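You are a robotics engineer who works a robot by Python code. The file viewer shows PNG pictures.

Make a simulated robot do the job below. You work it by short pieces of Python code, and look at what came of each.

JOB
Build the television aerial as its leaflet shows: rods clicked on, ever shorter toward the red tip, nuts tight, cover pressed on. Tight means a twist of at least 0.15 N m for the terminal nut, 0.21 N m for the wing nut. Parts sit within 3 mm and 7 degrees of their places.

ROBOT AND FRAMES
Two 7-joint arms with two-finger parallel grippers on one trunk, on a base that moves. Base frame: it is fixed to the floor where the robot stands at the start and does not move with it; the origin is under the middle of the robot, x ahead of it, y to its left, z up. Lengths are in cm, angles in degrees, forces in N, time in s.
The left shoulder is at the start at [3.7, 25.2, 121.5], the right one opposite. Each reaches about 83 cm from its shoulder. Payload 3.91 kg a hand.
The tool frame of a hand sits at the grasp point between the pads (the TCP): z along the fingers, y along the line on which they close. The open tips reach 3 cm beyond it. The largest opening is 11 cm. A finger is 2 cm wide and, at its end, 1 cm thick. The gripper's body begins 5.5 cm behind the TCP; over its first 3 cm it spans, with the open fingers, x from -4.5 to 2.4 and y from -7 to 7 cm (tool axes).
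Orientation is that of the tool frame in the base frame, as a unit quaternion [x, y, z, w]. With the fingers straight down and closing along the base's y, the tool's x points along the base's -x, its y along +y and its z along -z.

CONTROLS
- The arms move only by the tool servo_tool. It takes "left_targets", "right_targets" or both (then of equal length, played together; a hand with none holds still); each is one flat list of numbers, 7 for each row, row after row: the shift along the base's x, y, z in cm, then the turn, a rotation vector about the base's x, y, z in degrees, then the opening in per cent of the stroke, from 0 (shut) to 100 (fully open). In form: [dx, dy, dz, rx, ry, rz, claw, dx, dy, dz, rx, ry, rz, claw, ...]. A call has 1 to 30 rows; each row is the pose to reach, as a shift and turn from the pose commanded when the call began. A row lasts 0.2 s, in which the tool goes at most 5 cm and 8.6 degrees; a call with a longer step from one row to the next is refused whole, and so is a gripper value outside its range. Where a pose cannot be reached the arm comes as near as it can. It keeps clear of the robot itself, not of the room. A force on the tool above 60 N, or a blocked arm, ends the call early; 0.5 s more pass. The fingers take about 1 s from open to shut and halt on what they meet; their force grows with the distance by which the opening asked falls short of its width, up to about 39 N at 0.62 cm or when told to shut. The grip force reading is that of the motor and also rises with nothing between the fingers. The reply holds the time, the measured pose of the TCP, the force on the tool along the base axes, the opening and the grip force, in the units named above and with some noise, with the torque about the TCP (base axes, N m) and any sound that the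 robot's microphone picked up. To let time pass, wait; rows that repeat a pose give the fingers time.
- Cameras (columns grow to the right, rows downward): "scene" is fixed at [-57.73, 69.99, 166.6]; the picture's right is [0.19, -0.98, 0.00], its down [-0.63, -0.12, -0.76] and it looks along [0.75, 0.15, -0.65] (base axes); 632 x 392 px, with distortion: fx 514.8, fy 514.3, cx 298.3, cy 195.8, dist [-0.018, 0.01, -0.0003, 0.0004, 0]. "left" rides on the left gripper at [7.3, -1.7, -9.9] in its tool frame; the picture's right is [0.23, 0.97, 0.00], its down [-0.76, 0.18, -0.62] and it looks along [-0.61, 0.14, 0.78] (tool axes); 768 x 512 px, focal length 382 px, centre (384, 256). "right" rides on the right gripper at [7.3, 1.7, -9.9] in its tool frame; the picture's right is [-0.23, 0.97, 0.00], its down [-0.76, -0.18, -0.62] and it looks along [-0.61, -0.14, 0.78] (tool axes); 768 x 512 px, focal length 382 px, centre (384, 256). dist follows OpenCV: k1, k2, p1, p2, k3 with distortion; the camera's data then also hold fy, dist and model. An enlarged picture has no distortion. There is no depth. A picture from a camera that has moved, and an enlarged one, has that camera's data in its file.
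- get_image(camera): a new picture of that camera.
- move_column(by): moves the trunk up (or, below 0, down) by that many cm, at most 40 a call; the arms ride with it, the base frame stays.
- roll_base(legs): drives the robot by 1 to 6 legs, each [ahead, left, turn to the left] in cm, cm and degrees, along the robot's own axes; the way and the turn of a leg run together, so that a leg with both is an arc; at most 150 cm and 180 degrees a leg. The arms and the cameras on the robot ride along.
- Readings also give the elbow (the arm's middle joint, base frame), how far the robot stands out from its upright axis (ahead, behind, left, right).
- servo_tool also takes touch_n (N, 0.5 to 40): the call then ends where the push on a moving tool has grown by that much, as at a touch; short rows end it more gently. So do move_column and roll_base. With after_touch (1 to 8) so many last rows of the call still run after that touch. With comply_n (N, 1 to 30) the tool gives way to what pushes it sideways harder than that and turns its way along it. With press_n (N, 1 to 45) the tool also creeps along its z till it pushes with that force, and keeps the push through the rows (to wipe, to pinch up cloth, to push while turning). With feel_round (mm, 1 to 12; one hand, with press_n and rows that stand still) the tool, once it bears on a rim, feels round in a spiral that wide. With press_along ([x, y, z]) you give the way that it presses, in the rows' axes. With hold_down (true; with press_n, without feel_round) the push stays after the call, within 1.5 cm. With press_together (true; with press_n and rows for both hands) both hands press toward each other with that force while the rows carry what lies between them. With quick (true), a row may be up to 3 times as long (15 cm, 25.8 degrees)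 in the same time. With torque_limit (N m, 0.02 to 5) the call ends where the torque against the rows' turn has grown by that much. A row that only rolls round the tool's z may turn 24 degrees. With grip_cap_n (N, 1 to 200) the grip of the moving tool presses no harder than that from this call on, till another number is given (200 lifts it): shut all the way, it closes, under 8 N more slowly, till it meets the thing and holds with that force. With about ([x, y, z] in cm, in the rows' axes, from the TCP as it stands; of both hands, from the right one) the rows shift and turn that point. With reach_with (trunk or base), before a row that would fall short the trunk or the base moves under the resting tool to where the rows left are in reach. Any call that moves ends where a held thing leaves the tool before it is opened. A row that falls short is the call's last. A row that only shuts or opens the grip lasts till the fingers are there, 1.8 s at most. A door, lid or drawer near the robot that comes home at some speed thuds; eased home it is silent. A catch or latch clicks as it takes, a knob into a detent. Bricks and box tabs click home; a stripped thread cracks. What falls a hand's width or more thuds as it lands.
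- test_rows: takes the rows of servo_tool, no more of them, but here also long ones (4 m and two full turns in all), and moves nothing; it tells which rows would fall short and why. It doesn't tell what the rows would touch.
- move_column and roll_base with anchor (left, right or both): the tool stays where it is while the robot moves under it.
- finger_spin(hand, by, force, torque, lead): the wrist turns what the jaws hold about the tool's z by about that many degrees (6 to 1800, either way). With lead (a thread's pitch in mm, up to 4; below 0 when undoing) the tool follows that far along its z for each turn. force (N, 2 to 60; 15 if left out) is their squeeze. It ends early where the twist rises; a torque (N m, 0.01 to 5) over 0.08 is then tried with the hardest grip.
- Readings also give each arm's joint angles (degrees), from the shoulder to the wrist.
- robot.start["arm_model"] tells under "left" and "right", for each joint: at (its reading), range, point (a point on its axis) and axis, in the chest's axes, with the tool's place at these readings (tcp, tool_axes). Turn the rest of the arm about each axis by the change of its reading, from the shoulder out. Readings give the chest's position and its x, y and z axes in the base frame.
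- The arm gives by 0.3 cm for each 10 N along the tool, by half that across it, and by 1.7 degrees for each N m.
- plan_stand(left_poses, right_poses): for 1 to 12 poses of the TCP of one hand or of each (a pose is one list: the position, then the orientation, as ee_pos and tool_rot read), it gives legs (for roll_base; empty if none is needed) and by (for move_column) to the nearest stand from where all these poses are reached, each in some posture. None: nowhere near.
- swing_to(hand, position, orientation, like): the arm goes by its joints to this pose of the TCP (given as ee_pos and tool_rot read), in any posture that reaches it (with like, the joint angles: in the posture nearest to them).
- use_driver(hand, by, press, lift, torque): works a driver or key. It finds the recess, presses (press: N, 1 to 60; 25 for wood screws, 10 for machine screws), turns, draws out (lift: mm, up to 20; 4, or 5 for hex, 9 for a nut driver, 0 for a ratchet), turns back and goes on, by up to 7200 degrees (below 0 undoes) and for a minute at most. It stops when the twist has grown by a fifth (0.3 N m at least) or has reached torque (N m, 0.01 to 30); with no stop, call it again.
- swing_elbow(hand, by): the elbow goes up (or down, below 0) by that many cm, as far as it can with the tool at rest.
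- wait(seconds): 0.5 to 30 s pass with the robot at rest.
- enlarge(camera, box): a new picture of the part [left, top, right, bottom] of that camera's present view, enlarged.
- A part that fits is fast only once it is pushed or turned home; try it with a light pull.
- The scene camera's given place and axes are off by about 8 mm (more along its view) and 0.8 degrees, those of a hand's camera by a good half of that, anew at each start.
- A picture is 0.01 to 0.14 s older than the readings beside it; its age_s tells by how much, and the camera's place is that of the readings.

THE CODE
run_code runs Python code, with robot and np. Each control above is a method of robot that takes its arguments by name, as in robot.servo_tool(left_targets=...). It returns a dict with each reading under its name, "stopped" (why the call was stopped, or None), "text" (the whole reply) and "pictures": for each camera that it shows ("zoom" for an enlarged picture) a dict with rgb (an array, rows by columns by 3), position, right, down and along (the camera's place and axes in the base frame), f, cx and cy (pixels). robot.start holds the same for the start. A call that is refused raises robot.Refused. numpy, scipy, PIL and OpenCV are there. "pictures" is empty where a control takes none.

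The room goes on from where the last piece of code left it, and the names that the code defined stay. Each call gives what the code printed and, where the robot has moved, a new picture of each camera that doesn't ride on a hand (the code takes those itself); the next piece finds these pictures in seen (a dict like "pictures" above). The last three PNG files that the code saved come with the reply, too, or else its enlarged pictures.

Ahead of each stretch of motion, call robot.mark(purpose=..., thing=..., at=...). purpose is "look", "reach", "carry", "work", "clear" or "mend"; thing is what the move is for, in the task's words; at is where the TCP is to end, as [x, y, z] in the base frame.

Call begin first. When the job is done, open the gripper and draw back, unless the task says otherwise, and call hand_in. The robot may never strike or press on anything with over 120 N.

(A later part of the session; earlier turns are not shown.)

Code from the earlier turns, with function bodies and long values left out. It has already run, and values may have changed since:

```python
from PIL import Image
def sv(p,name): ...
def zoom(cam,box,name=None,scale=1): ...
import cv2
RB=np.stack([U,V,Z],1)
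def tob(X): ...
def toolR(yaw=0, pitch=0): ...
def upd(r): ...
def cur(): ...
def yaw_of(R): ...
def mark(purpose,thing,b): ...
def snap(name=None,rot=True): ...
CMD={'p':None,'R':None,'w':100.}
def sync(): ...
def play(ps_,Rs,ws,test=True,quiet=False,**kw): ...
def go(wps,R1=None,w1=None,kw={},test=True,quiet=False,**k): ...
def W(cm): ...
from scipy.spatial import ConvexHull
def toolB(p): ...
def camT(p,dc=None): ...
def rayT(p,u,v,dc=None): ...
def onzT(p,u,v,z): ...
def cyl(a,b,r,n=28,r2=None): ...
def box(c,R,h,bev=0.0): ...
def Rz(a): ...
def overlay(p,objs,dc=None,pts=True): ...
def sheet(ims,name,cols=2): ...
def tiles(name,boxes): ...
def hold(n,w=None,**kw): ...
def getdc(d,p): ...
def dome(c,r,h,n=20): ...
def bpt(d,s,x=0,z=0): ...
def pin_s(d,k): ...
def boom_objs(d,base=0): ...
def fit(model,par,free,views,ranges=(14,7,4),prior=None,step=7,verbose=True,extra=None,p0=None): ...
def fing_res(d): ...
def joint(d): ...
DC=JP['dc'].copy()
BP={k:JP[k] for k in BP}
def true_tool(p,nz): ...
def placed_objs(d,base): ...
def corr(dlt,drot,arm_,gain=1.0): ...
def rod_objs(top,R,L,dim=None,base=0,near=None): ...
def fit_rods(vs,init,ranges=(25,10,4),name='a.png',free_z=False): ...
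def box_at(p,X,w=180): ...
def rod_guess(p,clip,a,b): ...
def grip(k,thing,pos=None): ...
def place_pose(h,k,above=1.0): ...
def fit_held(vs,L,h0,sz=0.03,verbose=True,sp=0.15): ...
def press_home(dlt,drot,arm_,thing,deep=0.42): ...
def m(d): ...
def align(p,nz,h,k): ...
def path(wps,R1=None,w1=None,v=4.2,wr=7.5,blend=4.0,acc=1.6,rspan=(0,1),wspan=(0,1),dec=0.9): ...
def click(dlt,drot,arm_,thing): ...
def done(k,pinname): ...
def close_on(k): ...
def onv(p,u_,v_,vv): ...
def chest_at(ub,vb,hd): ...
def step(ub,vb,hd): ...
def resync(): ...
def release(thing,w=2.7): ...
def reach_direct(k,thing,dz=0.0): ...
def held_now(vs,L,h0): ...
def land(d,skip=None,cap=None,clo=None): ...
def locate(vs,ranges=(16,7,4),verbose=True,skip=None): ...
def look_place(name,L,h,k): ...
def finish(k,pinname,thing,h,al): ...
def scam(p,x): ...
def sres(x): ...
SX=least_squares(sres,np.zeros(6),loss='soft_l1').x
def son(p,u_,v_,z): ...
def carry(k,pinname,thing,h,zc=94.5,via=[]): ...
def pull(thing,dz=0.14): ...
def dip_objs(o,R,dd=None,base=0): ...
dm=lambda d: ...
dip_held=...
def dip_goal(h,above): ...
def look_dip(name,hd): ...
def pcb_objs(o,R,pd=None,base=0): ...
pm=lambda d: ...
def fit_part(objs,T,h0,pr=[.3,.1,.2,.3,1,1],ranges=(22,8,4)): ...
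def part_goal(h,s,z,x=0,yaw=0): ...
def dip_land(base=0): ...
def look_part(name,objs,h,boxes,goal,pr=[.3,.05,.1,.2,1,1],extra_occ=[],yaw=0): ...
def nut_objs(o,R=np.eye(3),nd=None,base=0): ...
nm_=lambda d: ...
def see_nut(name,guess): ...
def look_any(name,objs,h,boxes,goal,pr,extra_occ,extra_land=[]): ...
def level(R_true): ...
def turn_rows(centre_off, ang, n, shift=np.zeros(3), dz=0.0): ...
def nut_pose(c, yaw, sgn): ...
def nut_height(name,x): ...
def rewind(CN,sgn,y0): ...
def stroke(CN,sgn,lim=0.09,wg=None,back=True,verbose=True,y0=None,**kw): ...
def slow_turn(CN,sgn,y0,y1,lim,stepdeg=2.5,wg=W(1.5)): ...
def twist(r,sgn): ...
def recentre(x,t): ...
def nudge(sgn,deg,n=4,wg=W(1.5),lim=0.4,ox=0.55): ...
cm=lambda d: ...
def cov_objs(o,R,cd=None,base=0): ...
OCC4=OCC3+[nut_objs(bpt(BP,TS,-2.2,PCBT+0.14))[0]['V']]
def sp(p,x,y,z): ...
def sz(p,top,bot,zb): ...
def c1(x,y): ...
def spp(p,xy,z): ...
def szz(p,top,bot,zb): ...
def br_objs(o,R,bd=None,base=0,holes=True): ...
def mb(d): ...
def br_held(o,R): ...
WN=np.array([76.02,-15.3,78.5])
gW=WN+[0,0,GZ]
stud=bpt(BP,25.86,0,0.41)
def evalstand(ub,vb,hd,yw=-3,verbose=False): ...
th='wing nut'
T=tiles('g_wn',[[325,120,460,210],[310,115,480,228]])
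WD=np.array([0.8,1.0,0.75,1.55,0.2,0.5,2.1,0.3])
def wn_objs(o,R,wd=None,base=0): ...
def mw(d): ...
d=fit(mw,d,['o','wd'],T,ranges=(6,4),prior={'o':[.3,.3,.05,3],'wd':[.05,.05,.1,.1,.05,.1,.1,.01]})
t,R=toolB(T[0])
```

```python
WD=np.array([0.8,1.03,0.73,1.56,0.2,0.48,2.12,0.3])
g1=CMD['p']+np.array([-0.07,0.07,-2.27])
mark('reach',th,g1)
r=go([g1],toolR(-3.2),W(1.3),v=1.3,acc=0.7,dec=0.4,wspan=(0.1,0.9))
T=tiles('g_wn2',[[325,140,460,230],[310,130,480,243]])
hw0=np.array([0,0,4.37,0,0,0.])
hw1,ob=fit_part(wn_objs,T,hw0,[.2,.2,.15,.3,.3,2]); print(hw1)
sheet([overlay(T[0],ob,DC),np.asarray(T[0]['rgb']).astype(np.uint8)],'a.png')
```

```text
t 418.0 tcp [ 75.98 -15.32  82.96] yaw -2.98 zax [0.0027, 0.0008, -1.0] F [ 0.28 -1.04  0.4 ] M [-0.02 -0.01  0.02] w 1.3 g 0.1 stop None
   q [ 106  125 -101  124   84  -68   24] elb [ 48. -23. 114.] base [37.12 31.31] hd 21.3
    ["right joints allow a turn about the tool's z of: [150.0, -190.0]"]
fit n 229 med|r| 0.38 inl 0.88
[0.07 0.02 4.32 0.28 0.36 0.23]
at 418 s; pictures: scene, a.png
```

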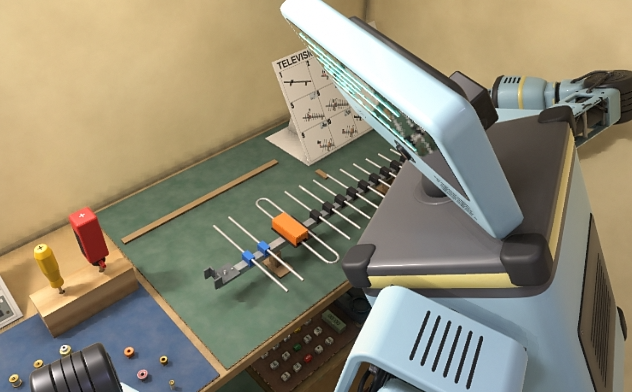

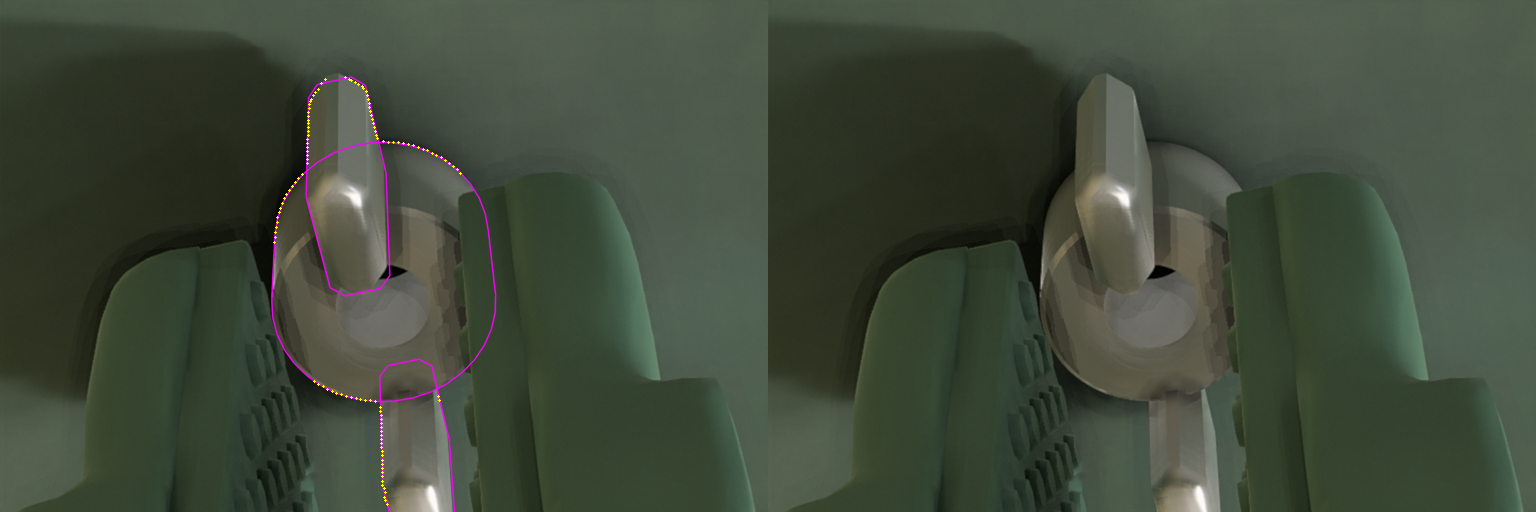

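```python
p=T[0]; t,R=toolB(p); c,Rc=camT(p,DC)
def in_tool(u,v,axis,val):
    o,dv=rayT(p,u,v); o=R.T@(o-t); dv=R.T@dv; return o+dv*(val-o[axis])/dv[axis]
for uv in [(248,241),(459,195)]: print(in_tool(*uv,2,3.12),in_tool(*uv,2,3.0))
T2=tiles('g_wn3',[[310,170,520,310]])
Image.fromarray(np.asarray(T2[0]['rgb']).astype(np.uint8)).resize((1536,1024),Image.LANCZOS).save('a.png')
```

```text
[ 0.9  -0.75  3.12] [ 0.96 -0.73  3.  ]
[0.91 0.73 3.12] [0.97 0.74 3.  ]
at 418 s; pictures: a.png
```

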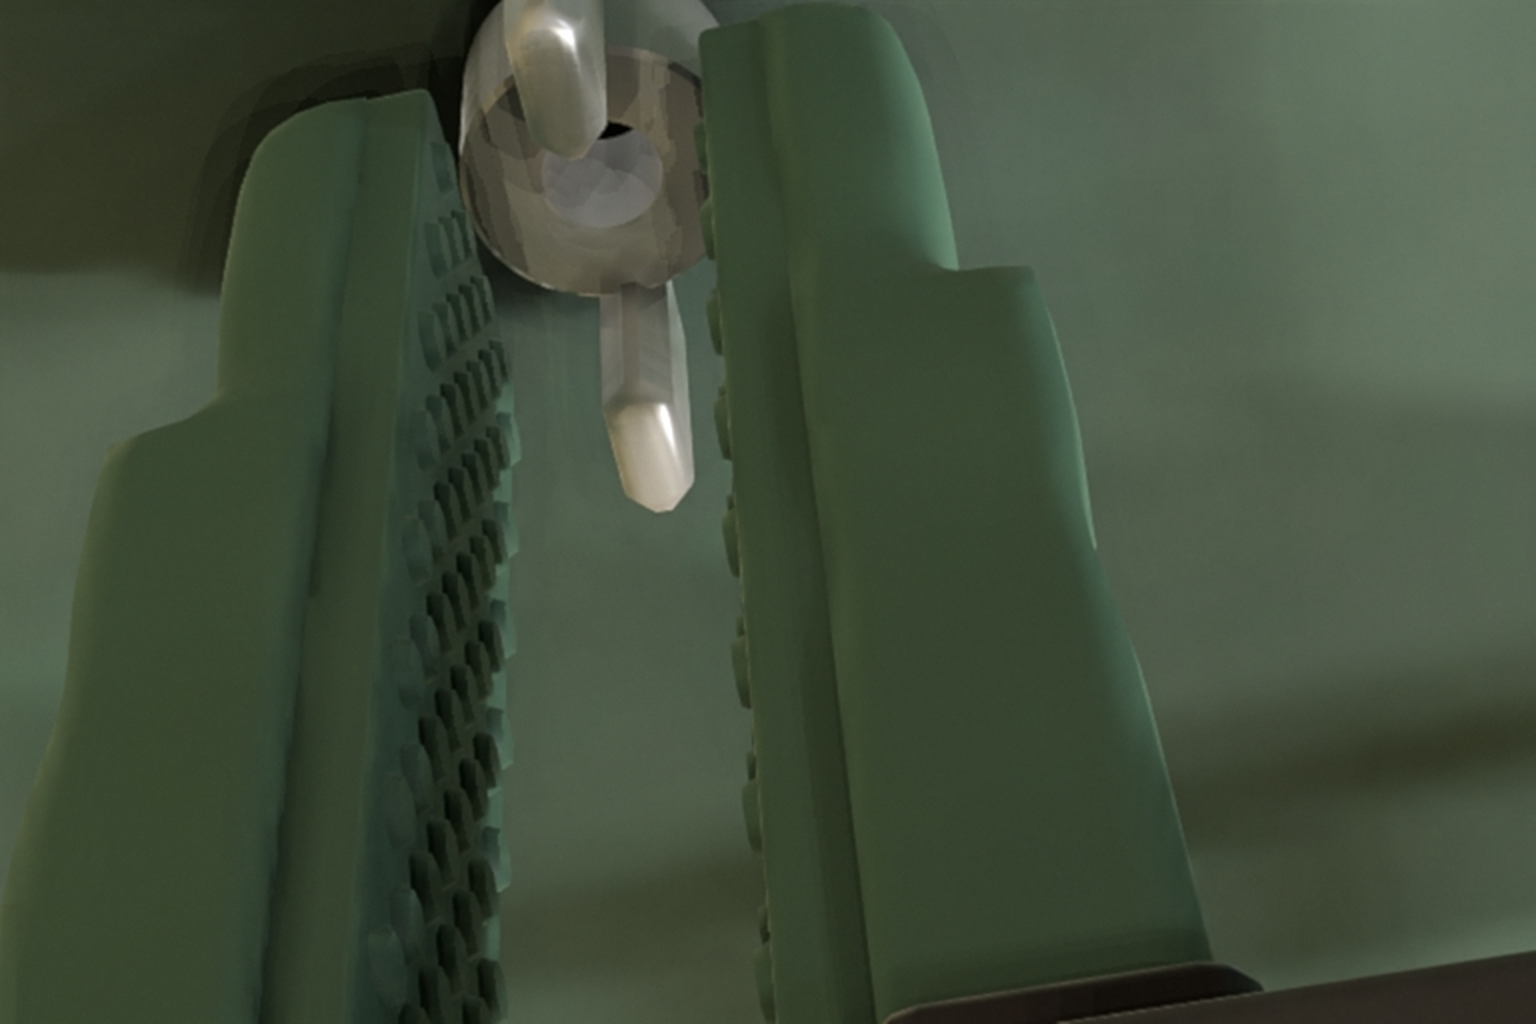

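```python
r=hold(1,0)
T=tiles('g_wn4',[[325,140,460,230],[310,130,480,243]])
hw2,ob=fit_part(wn_objs,T,hw1,[.2,.1,.15,.5,2,2]); print(hw2)
sheet([overlay(T[0],ob,DC),np.asarray(T[0]['rgb']).astype(np.uint8)],'a.png')
```

```text
t 418.6 tcp [ 75.98 -15.33  82.96] yaw -2.98 zax [0.0027, 0.0008, -1.0] F [ 0.58 -0.44 -1.  ] M [ 0.01 -0.   -0.03] w 0.34 g 39.0 stop None
   q [ 106  125 -101  124   84  -68   24] elb [ 48. -23. 114.] base [37.12 31.31] hd 21.3
    ['right_mean force: [-0.05, 0.24, 0.12]', "right joints allow a turn about the tool's z of: [150.0, -190.0]"]
fit n 120 med|r| 0.12 inl 0.96
[ 0.04 -0.02  4.41  0.3   2.05  0.39]
at 419 s; pictures: scene, a.png
```

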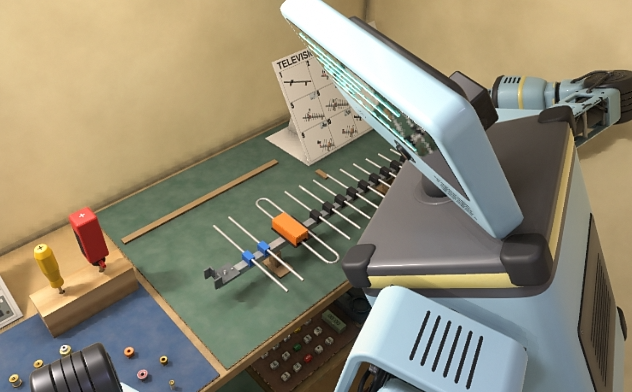

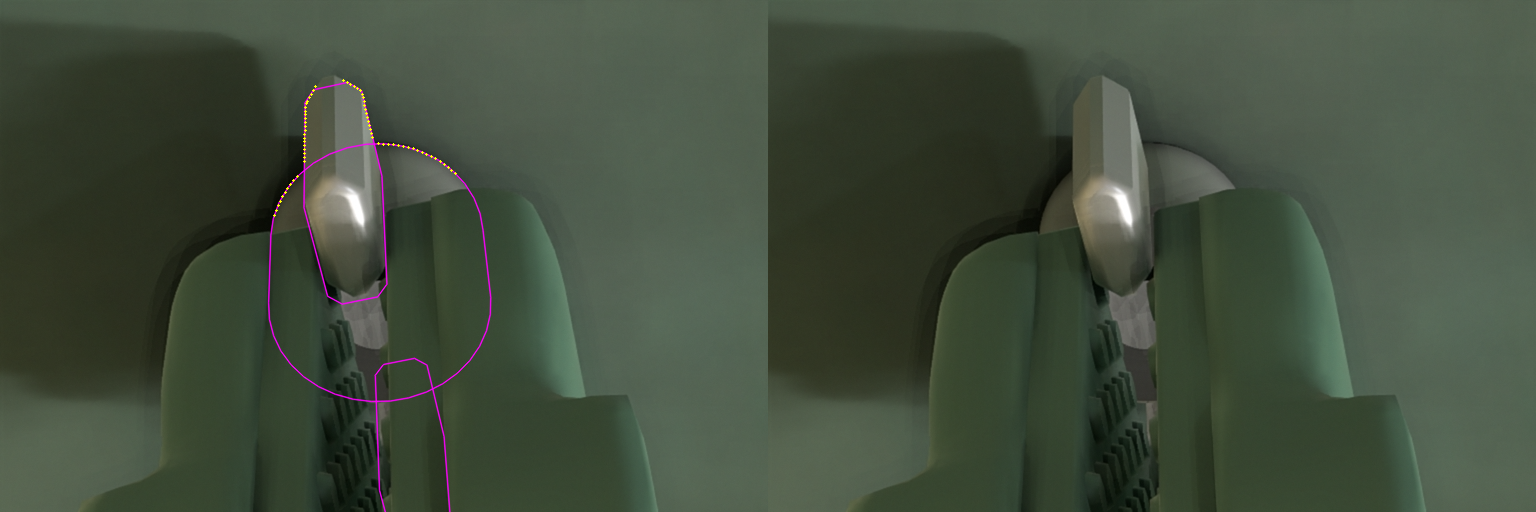

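```python
hw2,ob=fit_part(wn_objs,T,np.array([0.06,-0.02,4.36,0,0,0]),[.2,.1,.05,.05,.05,1],ranges=(8,4)); print(hw2)
Rg=toolR(174)
finW=stud-Rg@hw2[:3]; print(finW)
mark('carry',th,finW+[0,0,0.4])
p0=CMD['p'].copy()
r=go([p0+[0,0,9.5],np.array([79.5,-9.5,95]),np.array([86,12,95.2]),np.array([83.6,47,95]),finW+[0,0,3.6],finW+[0,0,2.0]],Rg,0,blend=5.0,rspan=(0.03,0.97),wr=8.4)
PW2=snap('a.png')
Sx=zoom('scene',[200,250,260,295],'b.png',2)
```

```text
fit n 126 med|r| 0.74 inl 0.75
[ 0.04 -0.02  4.39  0.01  0.01  0.78]
[83.39 52.49 90.  ]
t 424.2 tcp [83.49 52.5  91.94] yaw 173.74 zax [-0.001, -0.0017, -1.0] F [-0.26  0.18  0.8 ] M [-0.01 -0.02 -0.01] w 0.34 g 38.5 stop None
   q [113   6 -81  83  83 -97 -77] elb [ 84.  22. 107.] base [37.12 31.31] hd 21.3
    ["right joints allow a turn about the tool's z of: [250.0, -90.0]"]
at 424 s; pictures: scene, a.png, b.png
```

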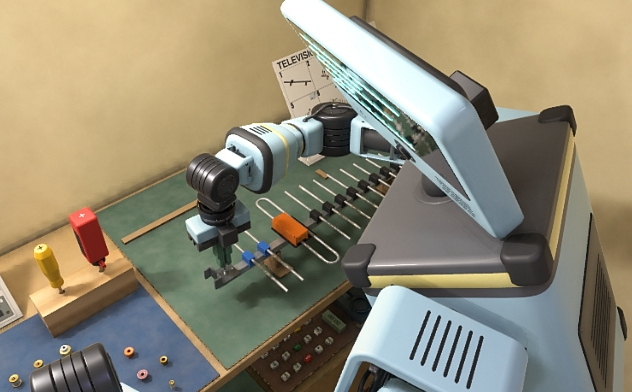

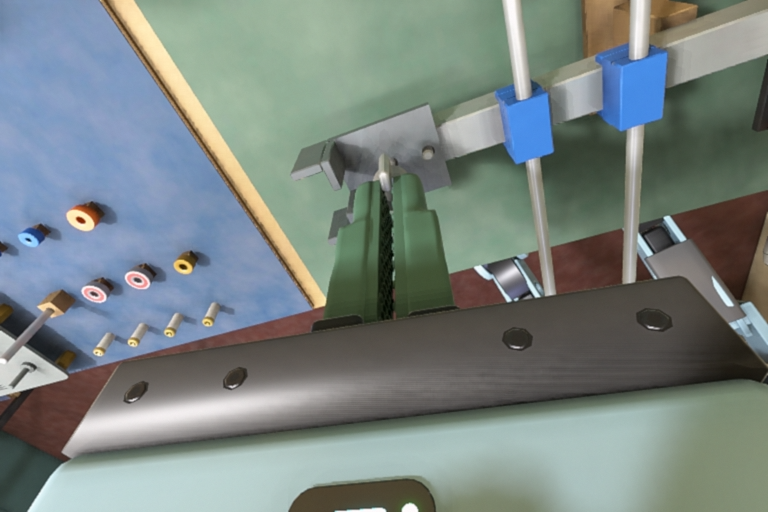

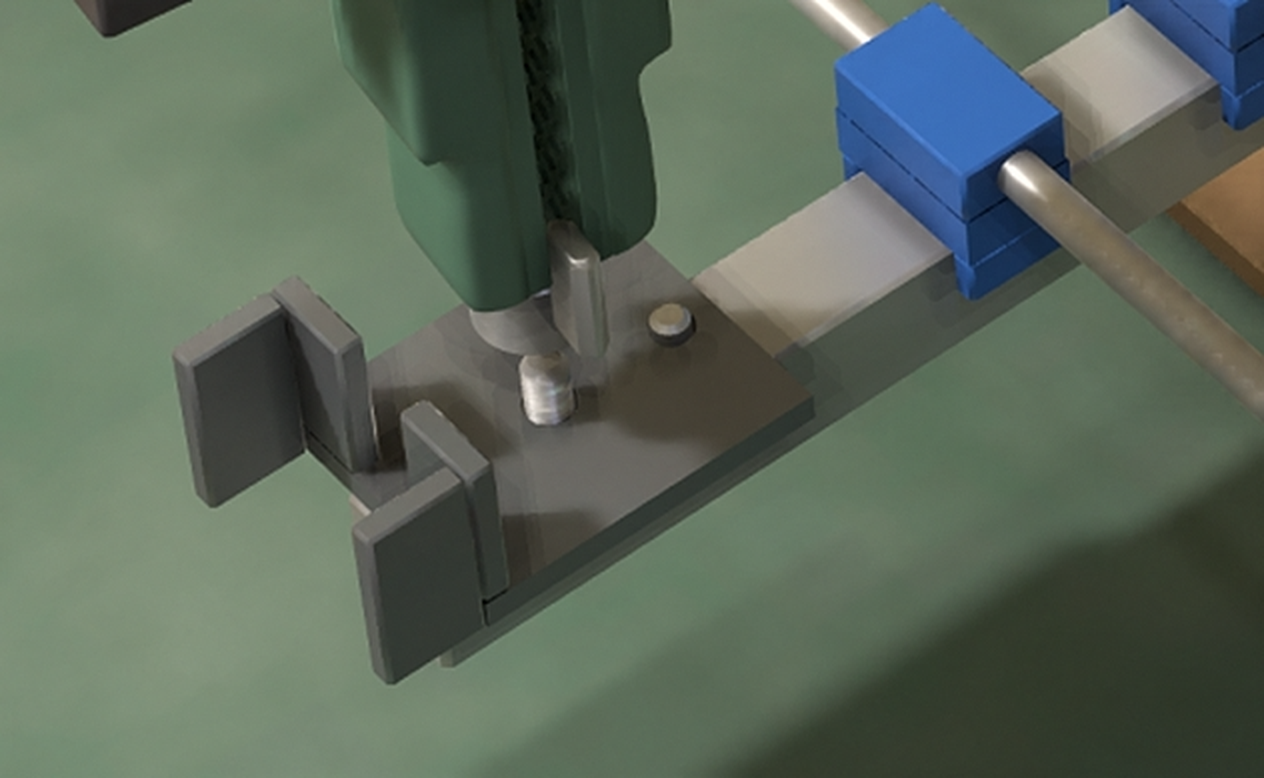

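```python
BRO=bpt(BP,25.86,0,0); BRR=Rz(BP['o'][3])
def look_wn(name,h,fitnut=True):
    T=tiles(name,[[325,130,460,220],[280,95,490,235],[440,50,680,210],[528,0,768,160],[480,130,720,290]])
    ob=wn_objs(*dip_held(T[0],h))
    if fitnut: h,ob=fit_part(wn_objs,T[:1],h,[.05,.03,.05,.05,.05,.5],ranges=(8,4))
    bo=br_objs(BRO,BRR,holes=False)
    for p in T: p['occ']=[o['V'] for o in ob]+[o['V'] for o in bo]+OCC4
    L_=[o for o in land(BP)]
    nm='nz_'+name
    d=fit(lambda d:L_,{nm:np.zeros(6)},[nm],T[2:],ranges=(14,7,4),prior={nm:[.08]*6}); nz=d[nm]
    t,R=true_tool(T[0],nz); o=t+R@h[:3]
    print('held',h,'nz',nz,'tool',t,'zax',np.round(R[:,2],4).tolist(),'\n nut base',o,'to go',stud-o)
    sheet([overlay(T[0],ob+[o_ for o_ in L_ if o_.get('name') in('stud','loc')],DC+nz*0,pts=False),overlay(T[1],bo+[o_ for o_ in L_ if o_.get('name') in('stud','loc')],DC+nz),overlay(T[2],L_,DC+nz),np.asarray(T[0]['rgb']).astype(np.uint8)],'a.png')
    return h,stud-o,nz,t,R,T
hw3,dl,nz,tt,RR,T=look_wn('wna',hw2)
```

```text
fit n 63 med|r| 0.17 inl 0.68
fit n 650 med|r| 0.64 inl 0.81
held [ 0.03 -0.01  4.4   0.01  0.01  0.7 ] nz [ 0.07 -0.02 -0.13  0.17 -0.06 -0.1 ] tool [83.48 52.43 92.  ] zax [0.0028, -0.0005, -1.0] 
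 nut base [83.53 52.44 87.6 ] to go [-0.1   0.07 -1.99]
at 424 s; pictures: a.png
```

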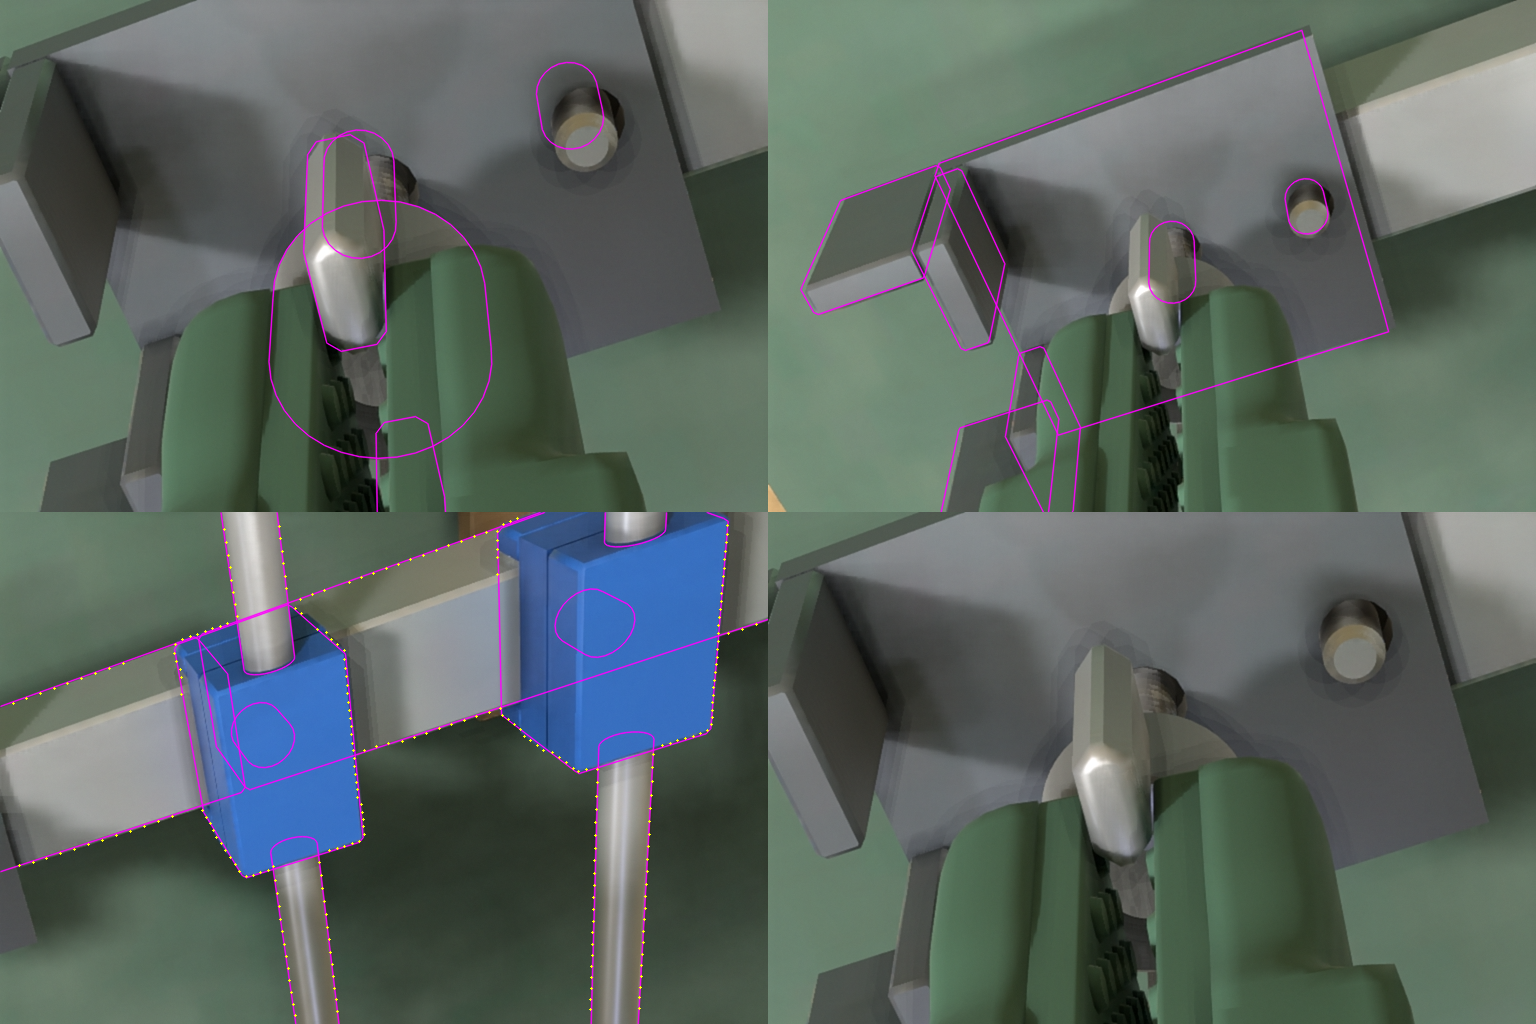

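```python
p=T[0]; t,R=toolB(p); o=t+R@hw3[:3]
dzp=t[2]-tt[2]
pn=onzT(p,588,146,85.85+dzp); sd=pn+Rz(BP['o'][3])@np.array([0,1.8,0])
print('pin',pn,'stud',sd,'nut',o,'to go',(sd-o)[:2])
Sy=zoom('scene',[218,260,236,284],'b.png',2)
c,Rc=scam(Sy,SX)
def spj(X):
    Xc=(X-c)@Rc; return Xc[:,:2]/Xc[:,2:]*Sy['f']+[Sy['cx'],Sy['cy']]
im=np.asarray(Image.open('b.png')).copy()
on=tt+RR@hw3[:3]; Rn_=RR@np.diag([-1,1,-1.])
for ob in wn_objs(on,Rn_)+[o_ for o_ in land(BP) if o_.get('name') in('stud','loc')]:
    uv=spj(ob['V'])*2-0.5; h=uv[ConvexHull(uv).vertices]; cv2.polylines(im,[np.round(h*16).astype(np.int32)],True,(255,0,255),1,cv2.LINE_AA,4)
Image.fromarray(im).save('a.png')
```

```text
pin [83.19 50.65 85.76] stud [83.17 52.45 85.76] nut [83.33 52.39 87.51] to go [-0.16  0.06]
at 424 s; pictures: b.png, a.png
```

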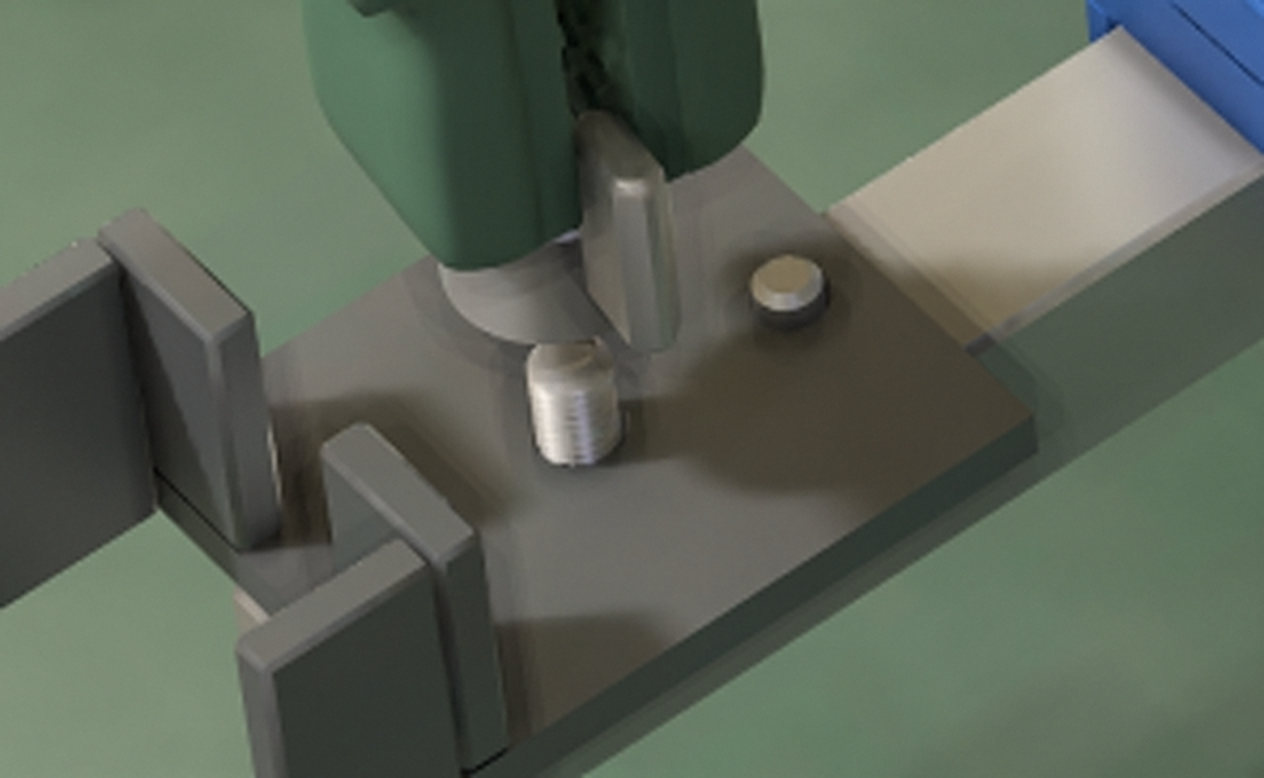

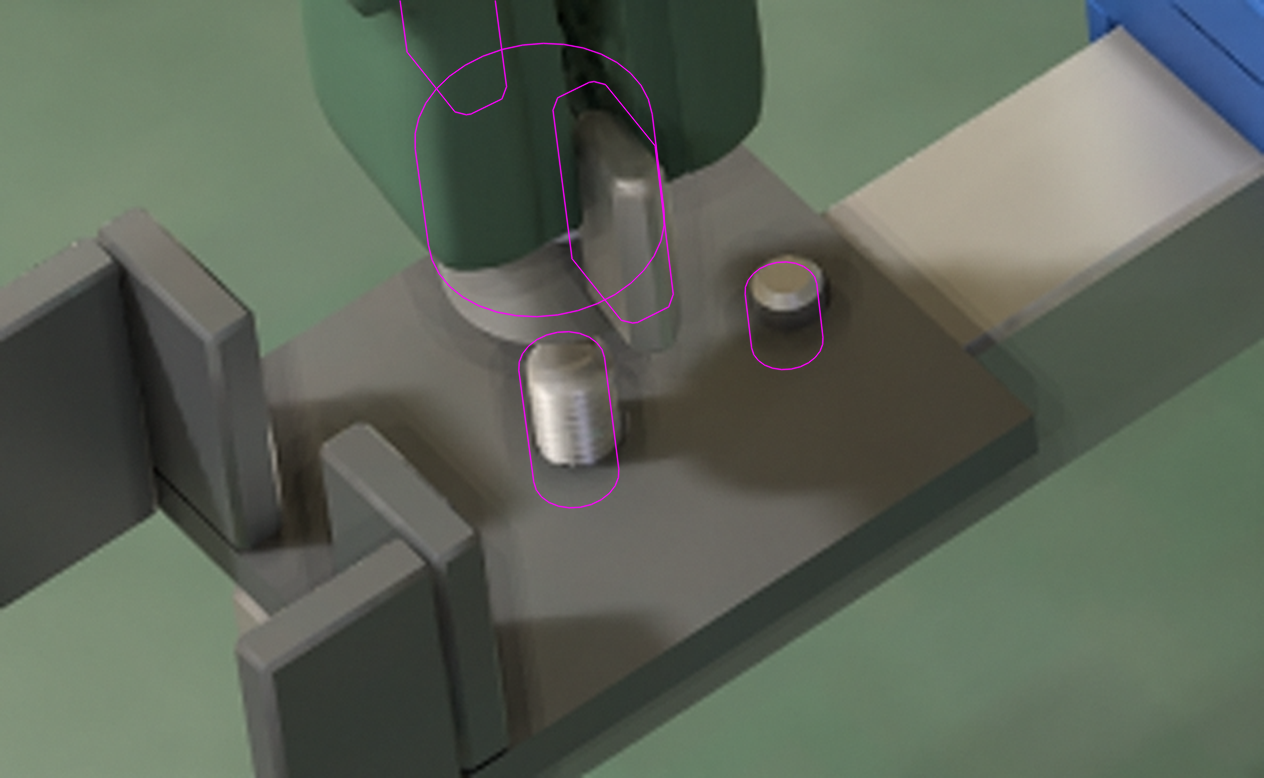

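```python
c0=CMD['p']+[-0.05,0.06,0]
mark('carry',th,c0+[0,0,-1.3])
zs=[-0.3,-0.6,-0.8,-0.95,-1.1,-1.25,-1.4,-1.55]
r=play([c0+[0,0,z] for z in zs],[CMD['R']]*len(zs),[0]*len(zs),test=False,touch_n=3)
hw4,dl,nz,tt,RR,T=look_wn('wnb',hw3)
Sy=zoom('scene',[218,260,236,284],'b.png',2)
```

```text
t 426.6 tcp [83.4  52.42 90.6 ] yaw 173.74 zax [-0.001, -0.0017, -1.0] F [ 0.14 -0.02  1.1 ] M [-0.    0.04 -0.02] w 0.34 g 38.5 stop stopped in row 8 (right hand): the force on the tool changed by as much as was asked; the commanded pose now lies on the row's line, as far along as the tool got
   q [112   6 -82  82  82 -96 -77] elb [ 84.  22. 107.] base [37.12 31.31] hd 21.3
    ["right joints allow a turn about the tool's z of: [250.0, -90.0]", "stopped in row 8 (right hand): the force on the tool changed by as much as was asked; the commanded pose now lies on the row's line, as far along as the tool got"]
fit n 67 med|r| 0.22 inl 0.69
fit n 664 med|r| 0.72 inl 0.75
held [ 0.03 -0.    4.4   0.01  0.01  0.63] nz [ 0.13  0.   -0.04  0.08 -0.03  0.08] tool [83.47 52.5  90.63] zax [-0.0002, -0.0024, -1.0] 
 nut base [83.5  52.49 86.23] to go [-0.07  0.02 -0.62]
at 427 s; pictures: scene, a.png, b.png
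```

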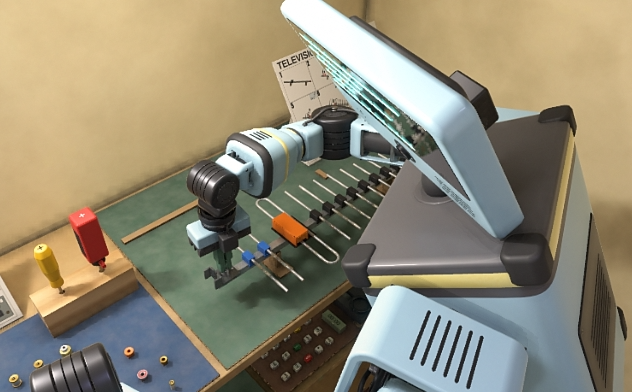

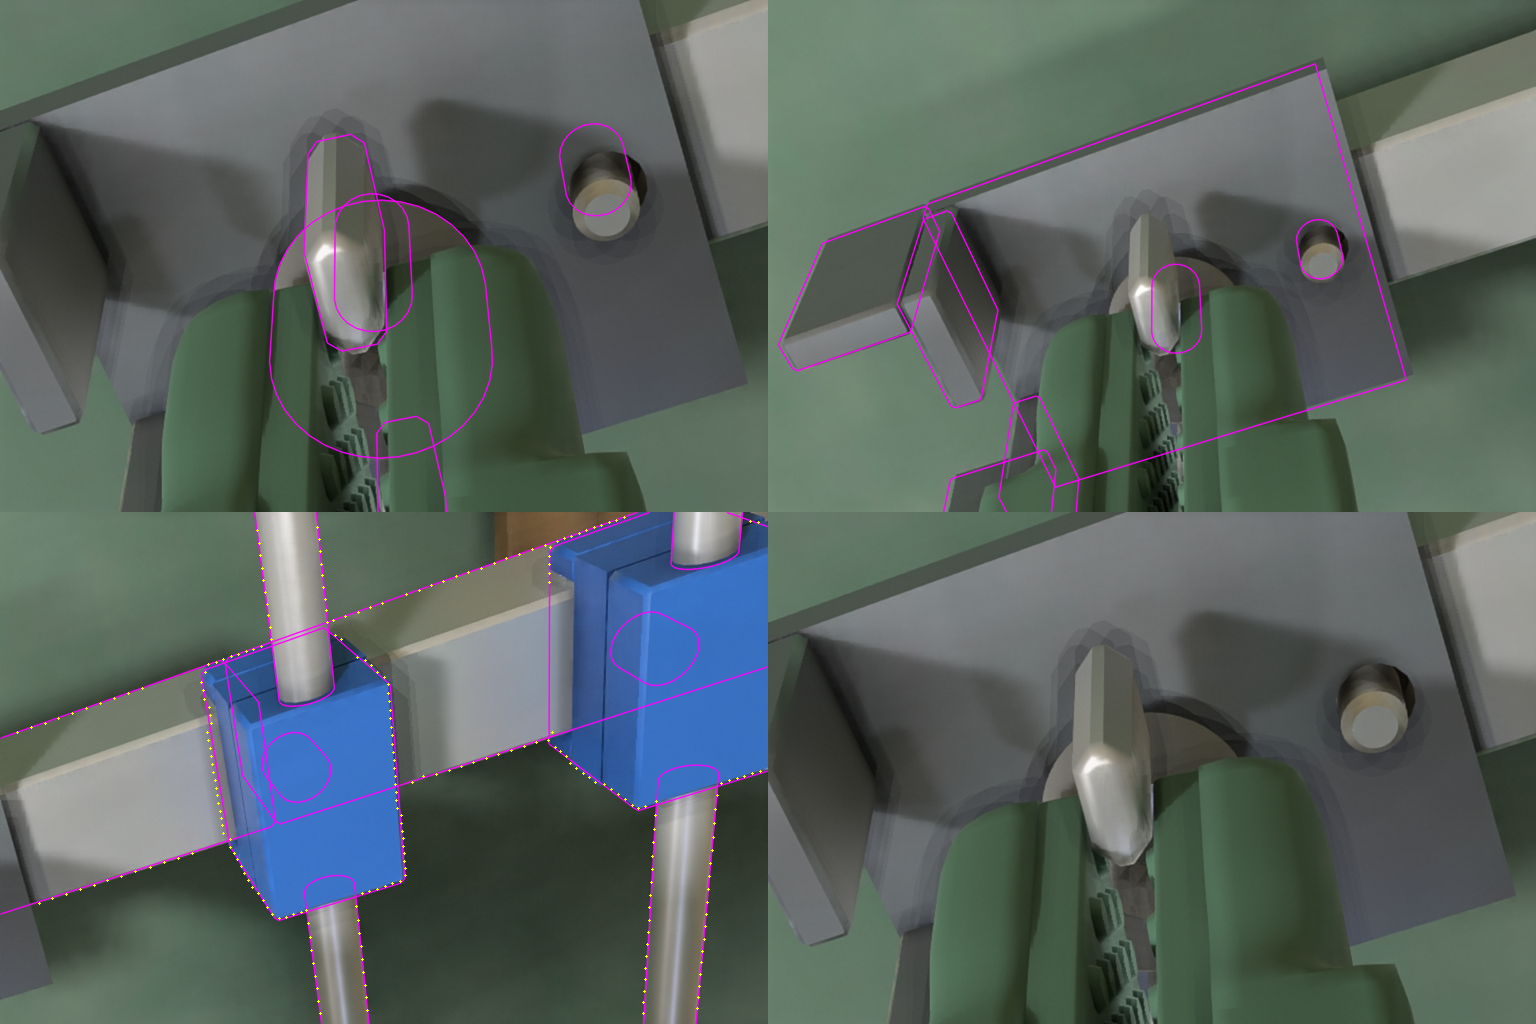

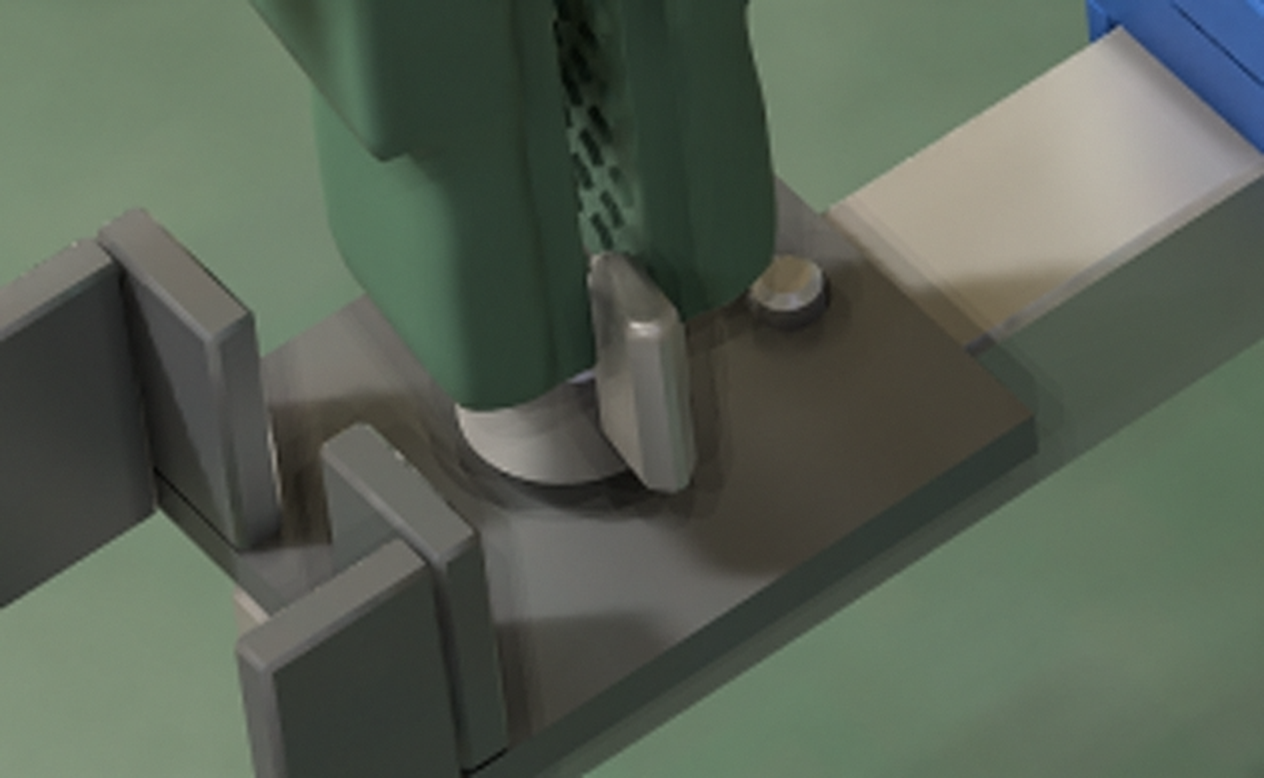

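```python
import types
fs=[k for k,v in globals().items() if isinstance(v,types.FunctionType)]
print(fs[-25:])
print(CMD)
rows=[]
for a_ in np.linspace(0,-234,14)[1:]: rows+=[0,0,0,0,0,float(a_),0]
print(robot.test_rows(right_targets=rows)['text'])
```

```text
['nut_pose', 'nut_height', 'stroke', 'rewind', 'recentre', 'slow_turn', 'nudge', 'twist', 'cov_objs', 'cm', 'f', 'sp', 'sz', 'c1', 'spp', 'szz', 'br_objs', 'mb', 'br_held', 'evalstand', 'wn_objs', 'mw', 'in_tool', 'look_wn', 'spj']
{'p': array([83.4 , 52.42, 90.6 ]), 'R': array([[ 0.99, -0.11, -0.  ],
       [-0.11, -0.99, -0.  ],
       [-0.  ,  0.  , -1.  ]]), 'w': 0}
every row is in reach
at 427 s; pictures: scene
```

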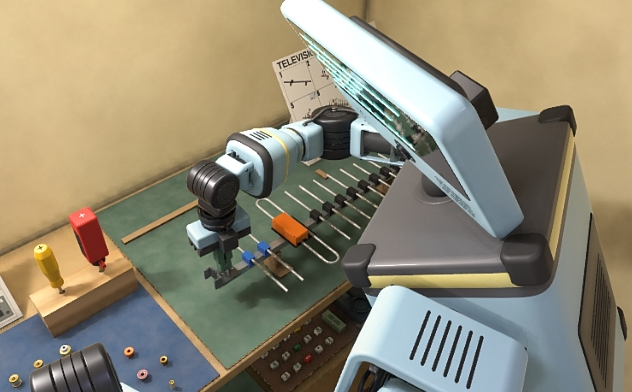

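```python
def raw(rows,**kw):
    # rows: list of (du,dv,dz,dyaw,w%) from the commanded pose
    flat=[]
    for du,dv,dz,dy,w in rows: flat+=[float(x) for x in RB@np.array([du,dv,dz])]+[0.,0.,float(dy),float(w)]
    r=upd(robot.servo_tool(right_targets=flat,**kw)); CMD['w']=rows[-1][4]; sync()
    print('t %.1f'%r['time_s'],'tcp',cur()[0],'yaw %.1f'%yaw_of(cur()[1]),'F',tob(r['right_ft_force']),'M',tob(r['right_moment']),'w',r['right_width'],'g',r['right_grip_force'],r['stopped'],[l for l in r['text'].split('\n') if 'heard' in l or 'mean' in l or 'went' in l])
    return r
mark('work',th,CMD['p']+[0,0,-0.1])
angs=np.cumsum([6,12,16,19,20,20,20,20,20,20,20,18,14,9])
print(angs[-1])
r=raw([(0,0,0,-a_,0) for a_ in angs],press_n=4,torque_limit=0.14)
Sy=zoom('scene',[218,260,236,284],'b.png',2)
Tq=tiles('wnc',[[300,110,500,243]]); sv(Tq[0],'a.png')
```

```text
234
t 430.1 tcp [83.42 52.52 90.56] yaw -60.1 F [ 1.58 -1.94  4.6 ] M [ 0.02 -0.01  0.02] w 0.34 g 39.2 None []
at 430 s; pictures: scene, b.png, a.png
```

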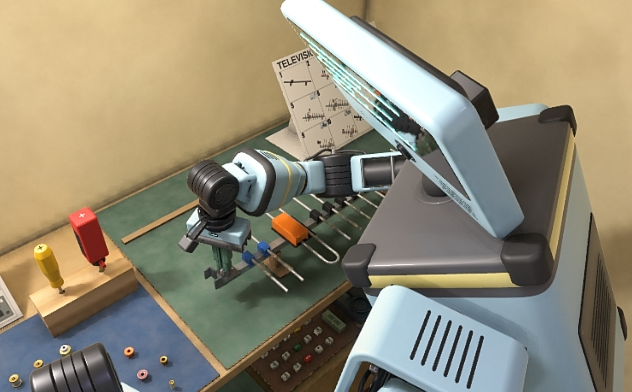

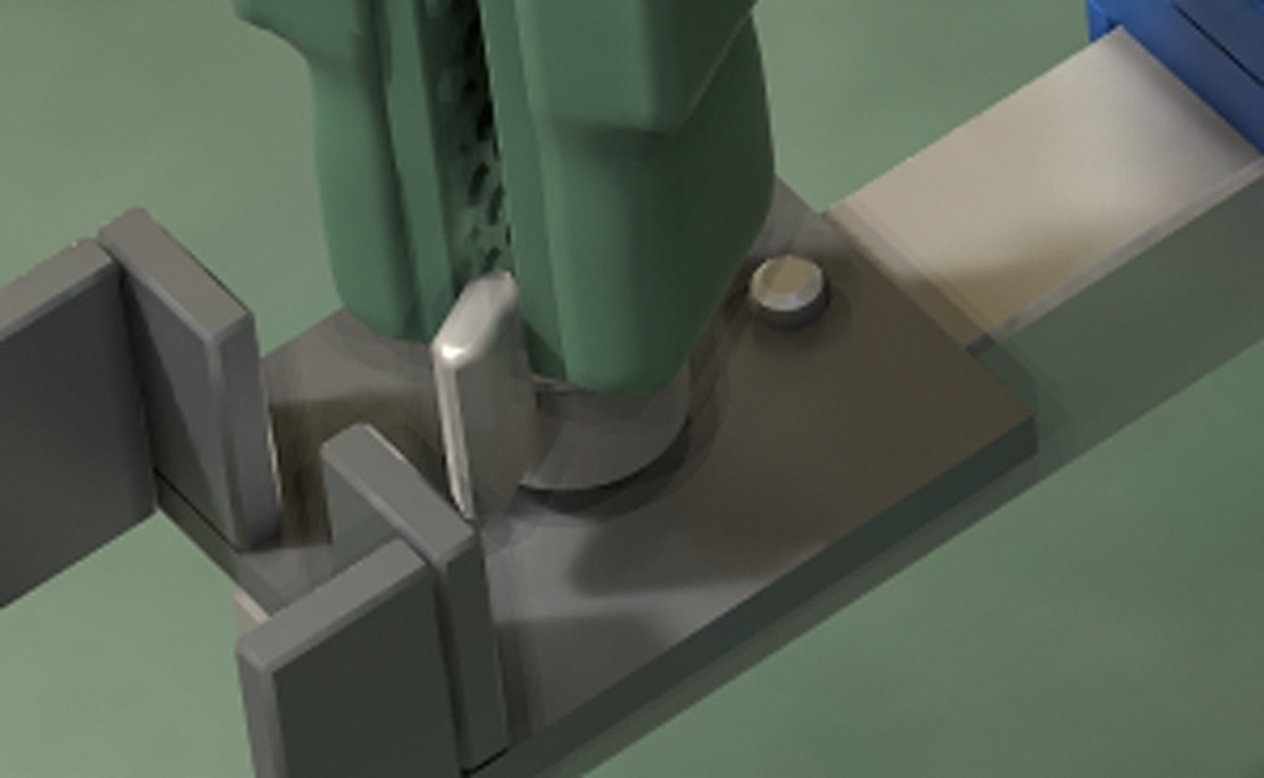

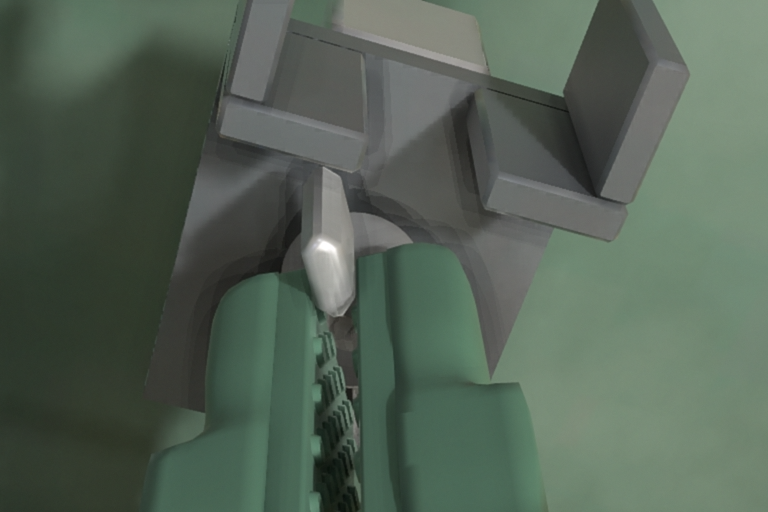

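```python
def regrip(dz,back=180,du=0,dv=0):
    wo=W(1.2); n=int(np.ceil(back/23.5))
    rows=[(0,0,0,0,wo),(du,dv,dz+0.8,0,wo),(du,dv,dz+1.4,0,wo)]+[(du,dv,dz+1.4,back*(i+1)/n,wo) for i in range(n)]+[(du,dv,dz+0.8,back,wo),(du,dv,dz+0.2,back,wo),(du,dv,dz,back,wo)]
    return raw(rows)
def wstroke(total=180,lim=0.10,steps=None):
    steps=np.array([14,22,23.5,23.5,23.5,23.5,23,18,9.]) if steps is None else np.array(steps,float)
    angs=np.cumsum(steps)*total/steps.sum()
    return raw([(0,0,0,0,0)]+[(0,0,0,-a_,0) for a_ in angs],torque_limit=lim)
mark('work',th,CMD['p']+[0,0,-0.3])
r=regrip(0.13,180,0.01,-0.015)
Sy=zoom('scene',[218,260,236,284],'b.png',2)
Tq=tiles('wnd',[[300,110,500,243]]); sv(Tq[0],'a.png')
```

```text
t 433.8 tcp [83.32 52.58 90.55] yaw 119.9 F [ 0.02 -0.86  1.2 ] M [-0.03  0.02 -0.01] w 1.22 g 0.0 None []
at 434 s; pictures: scene, b.png, a.png
```

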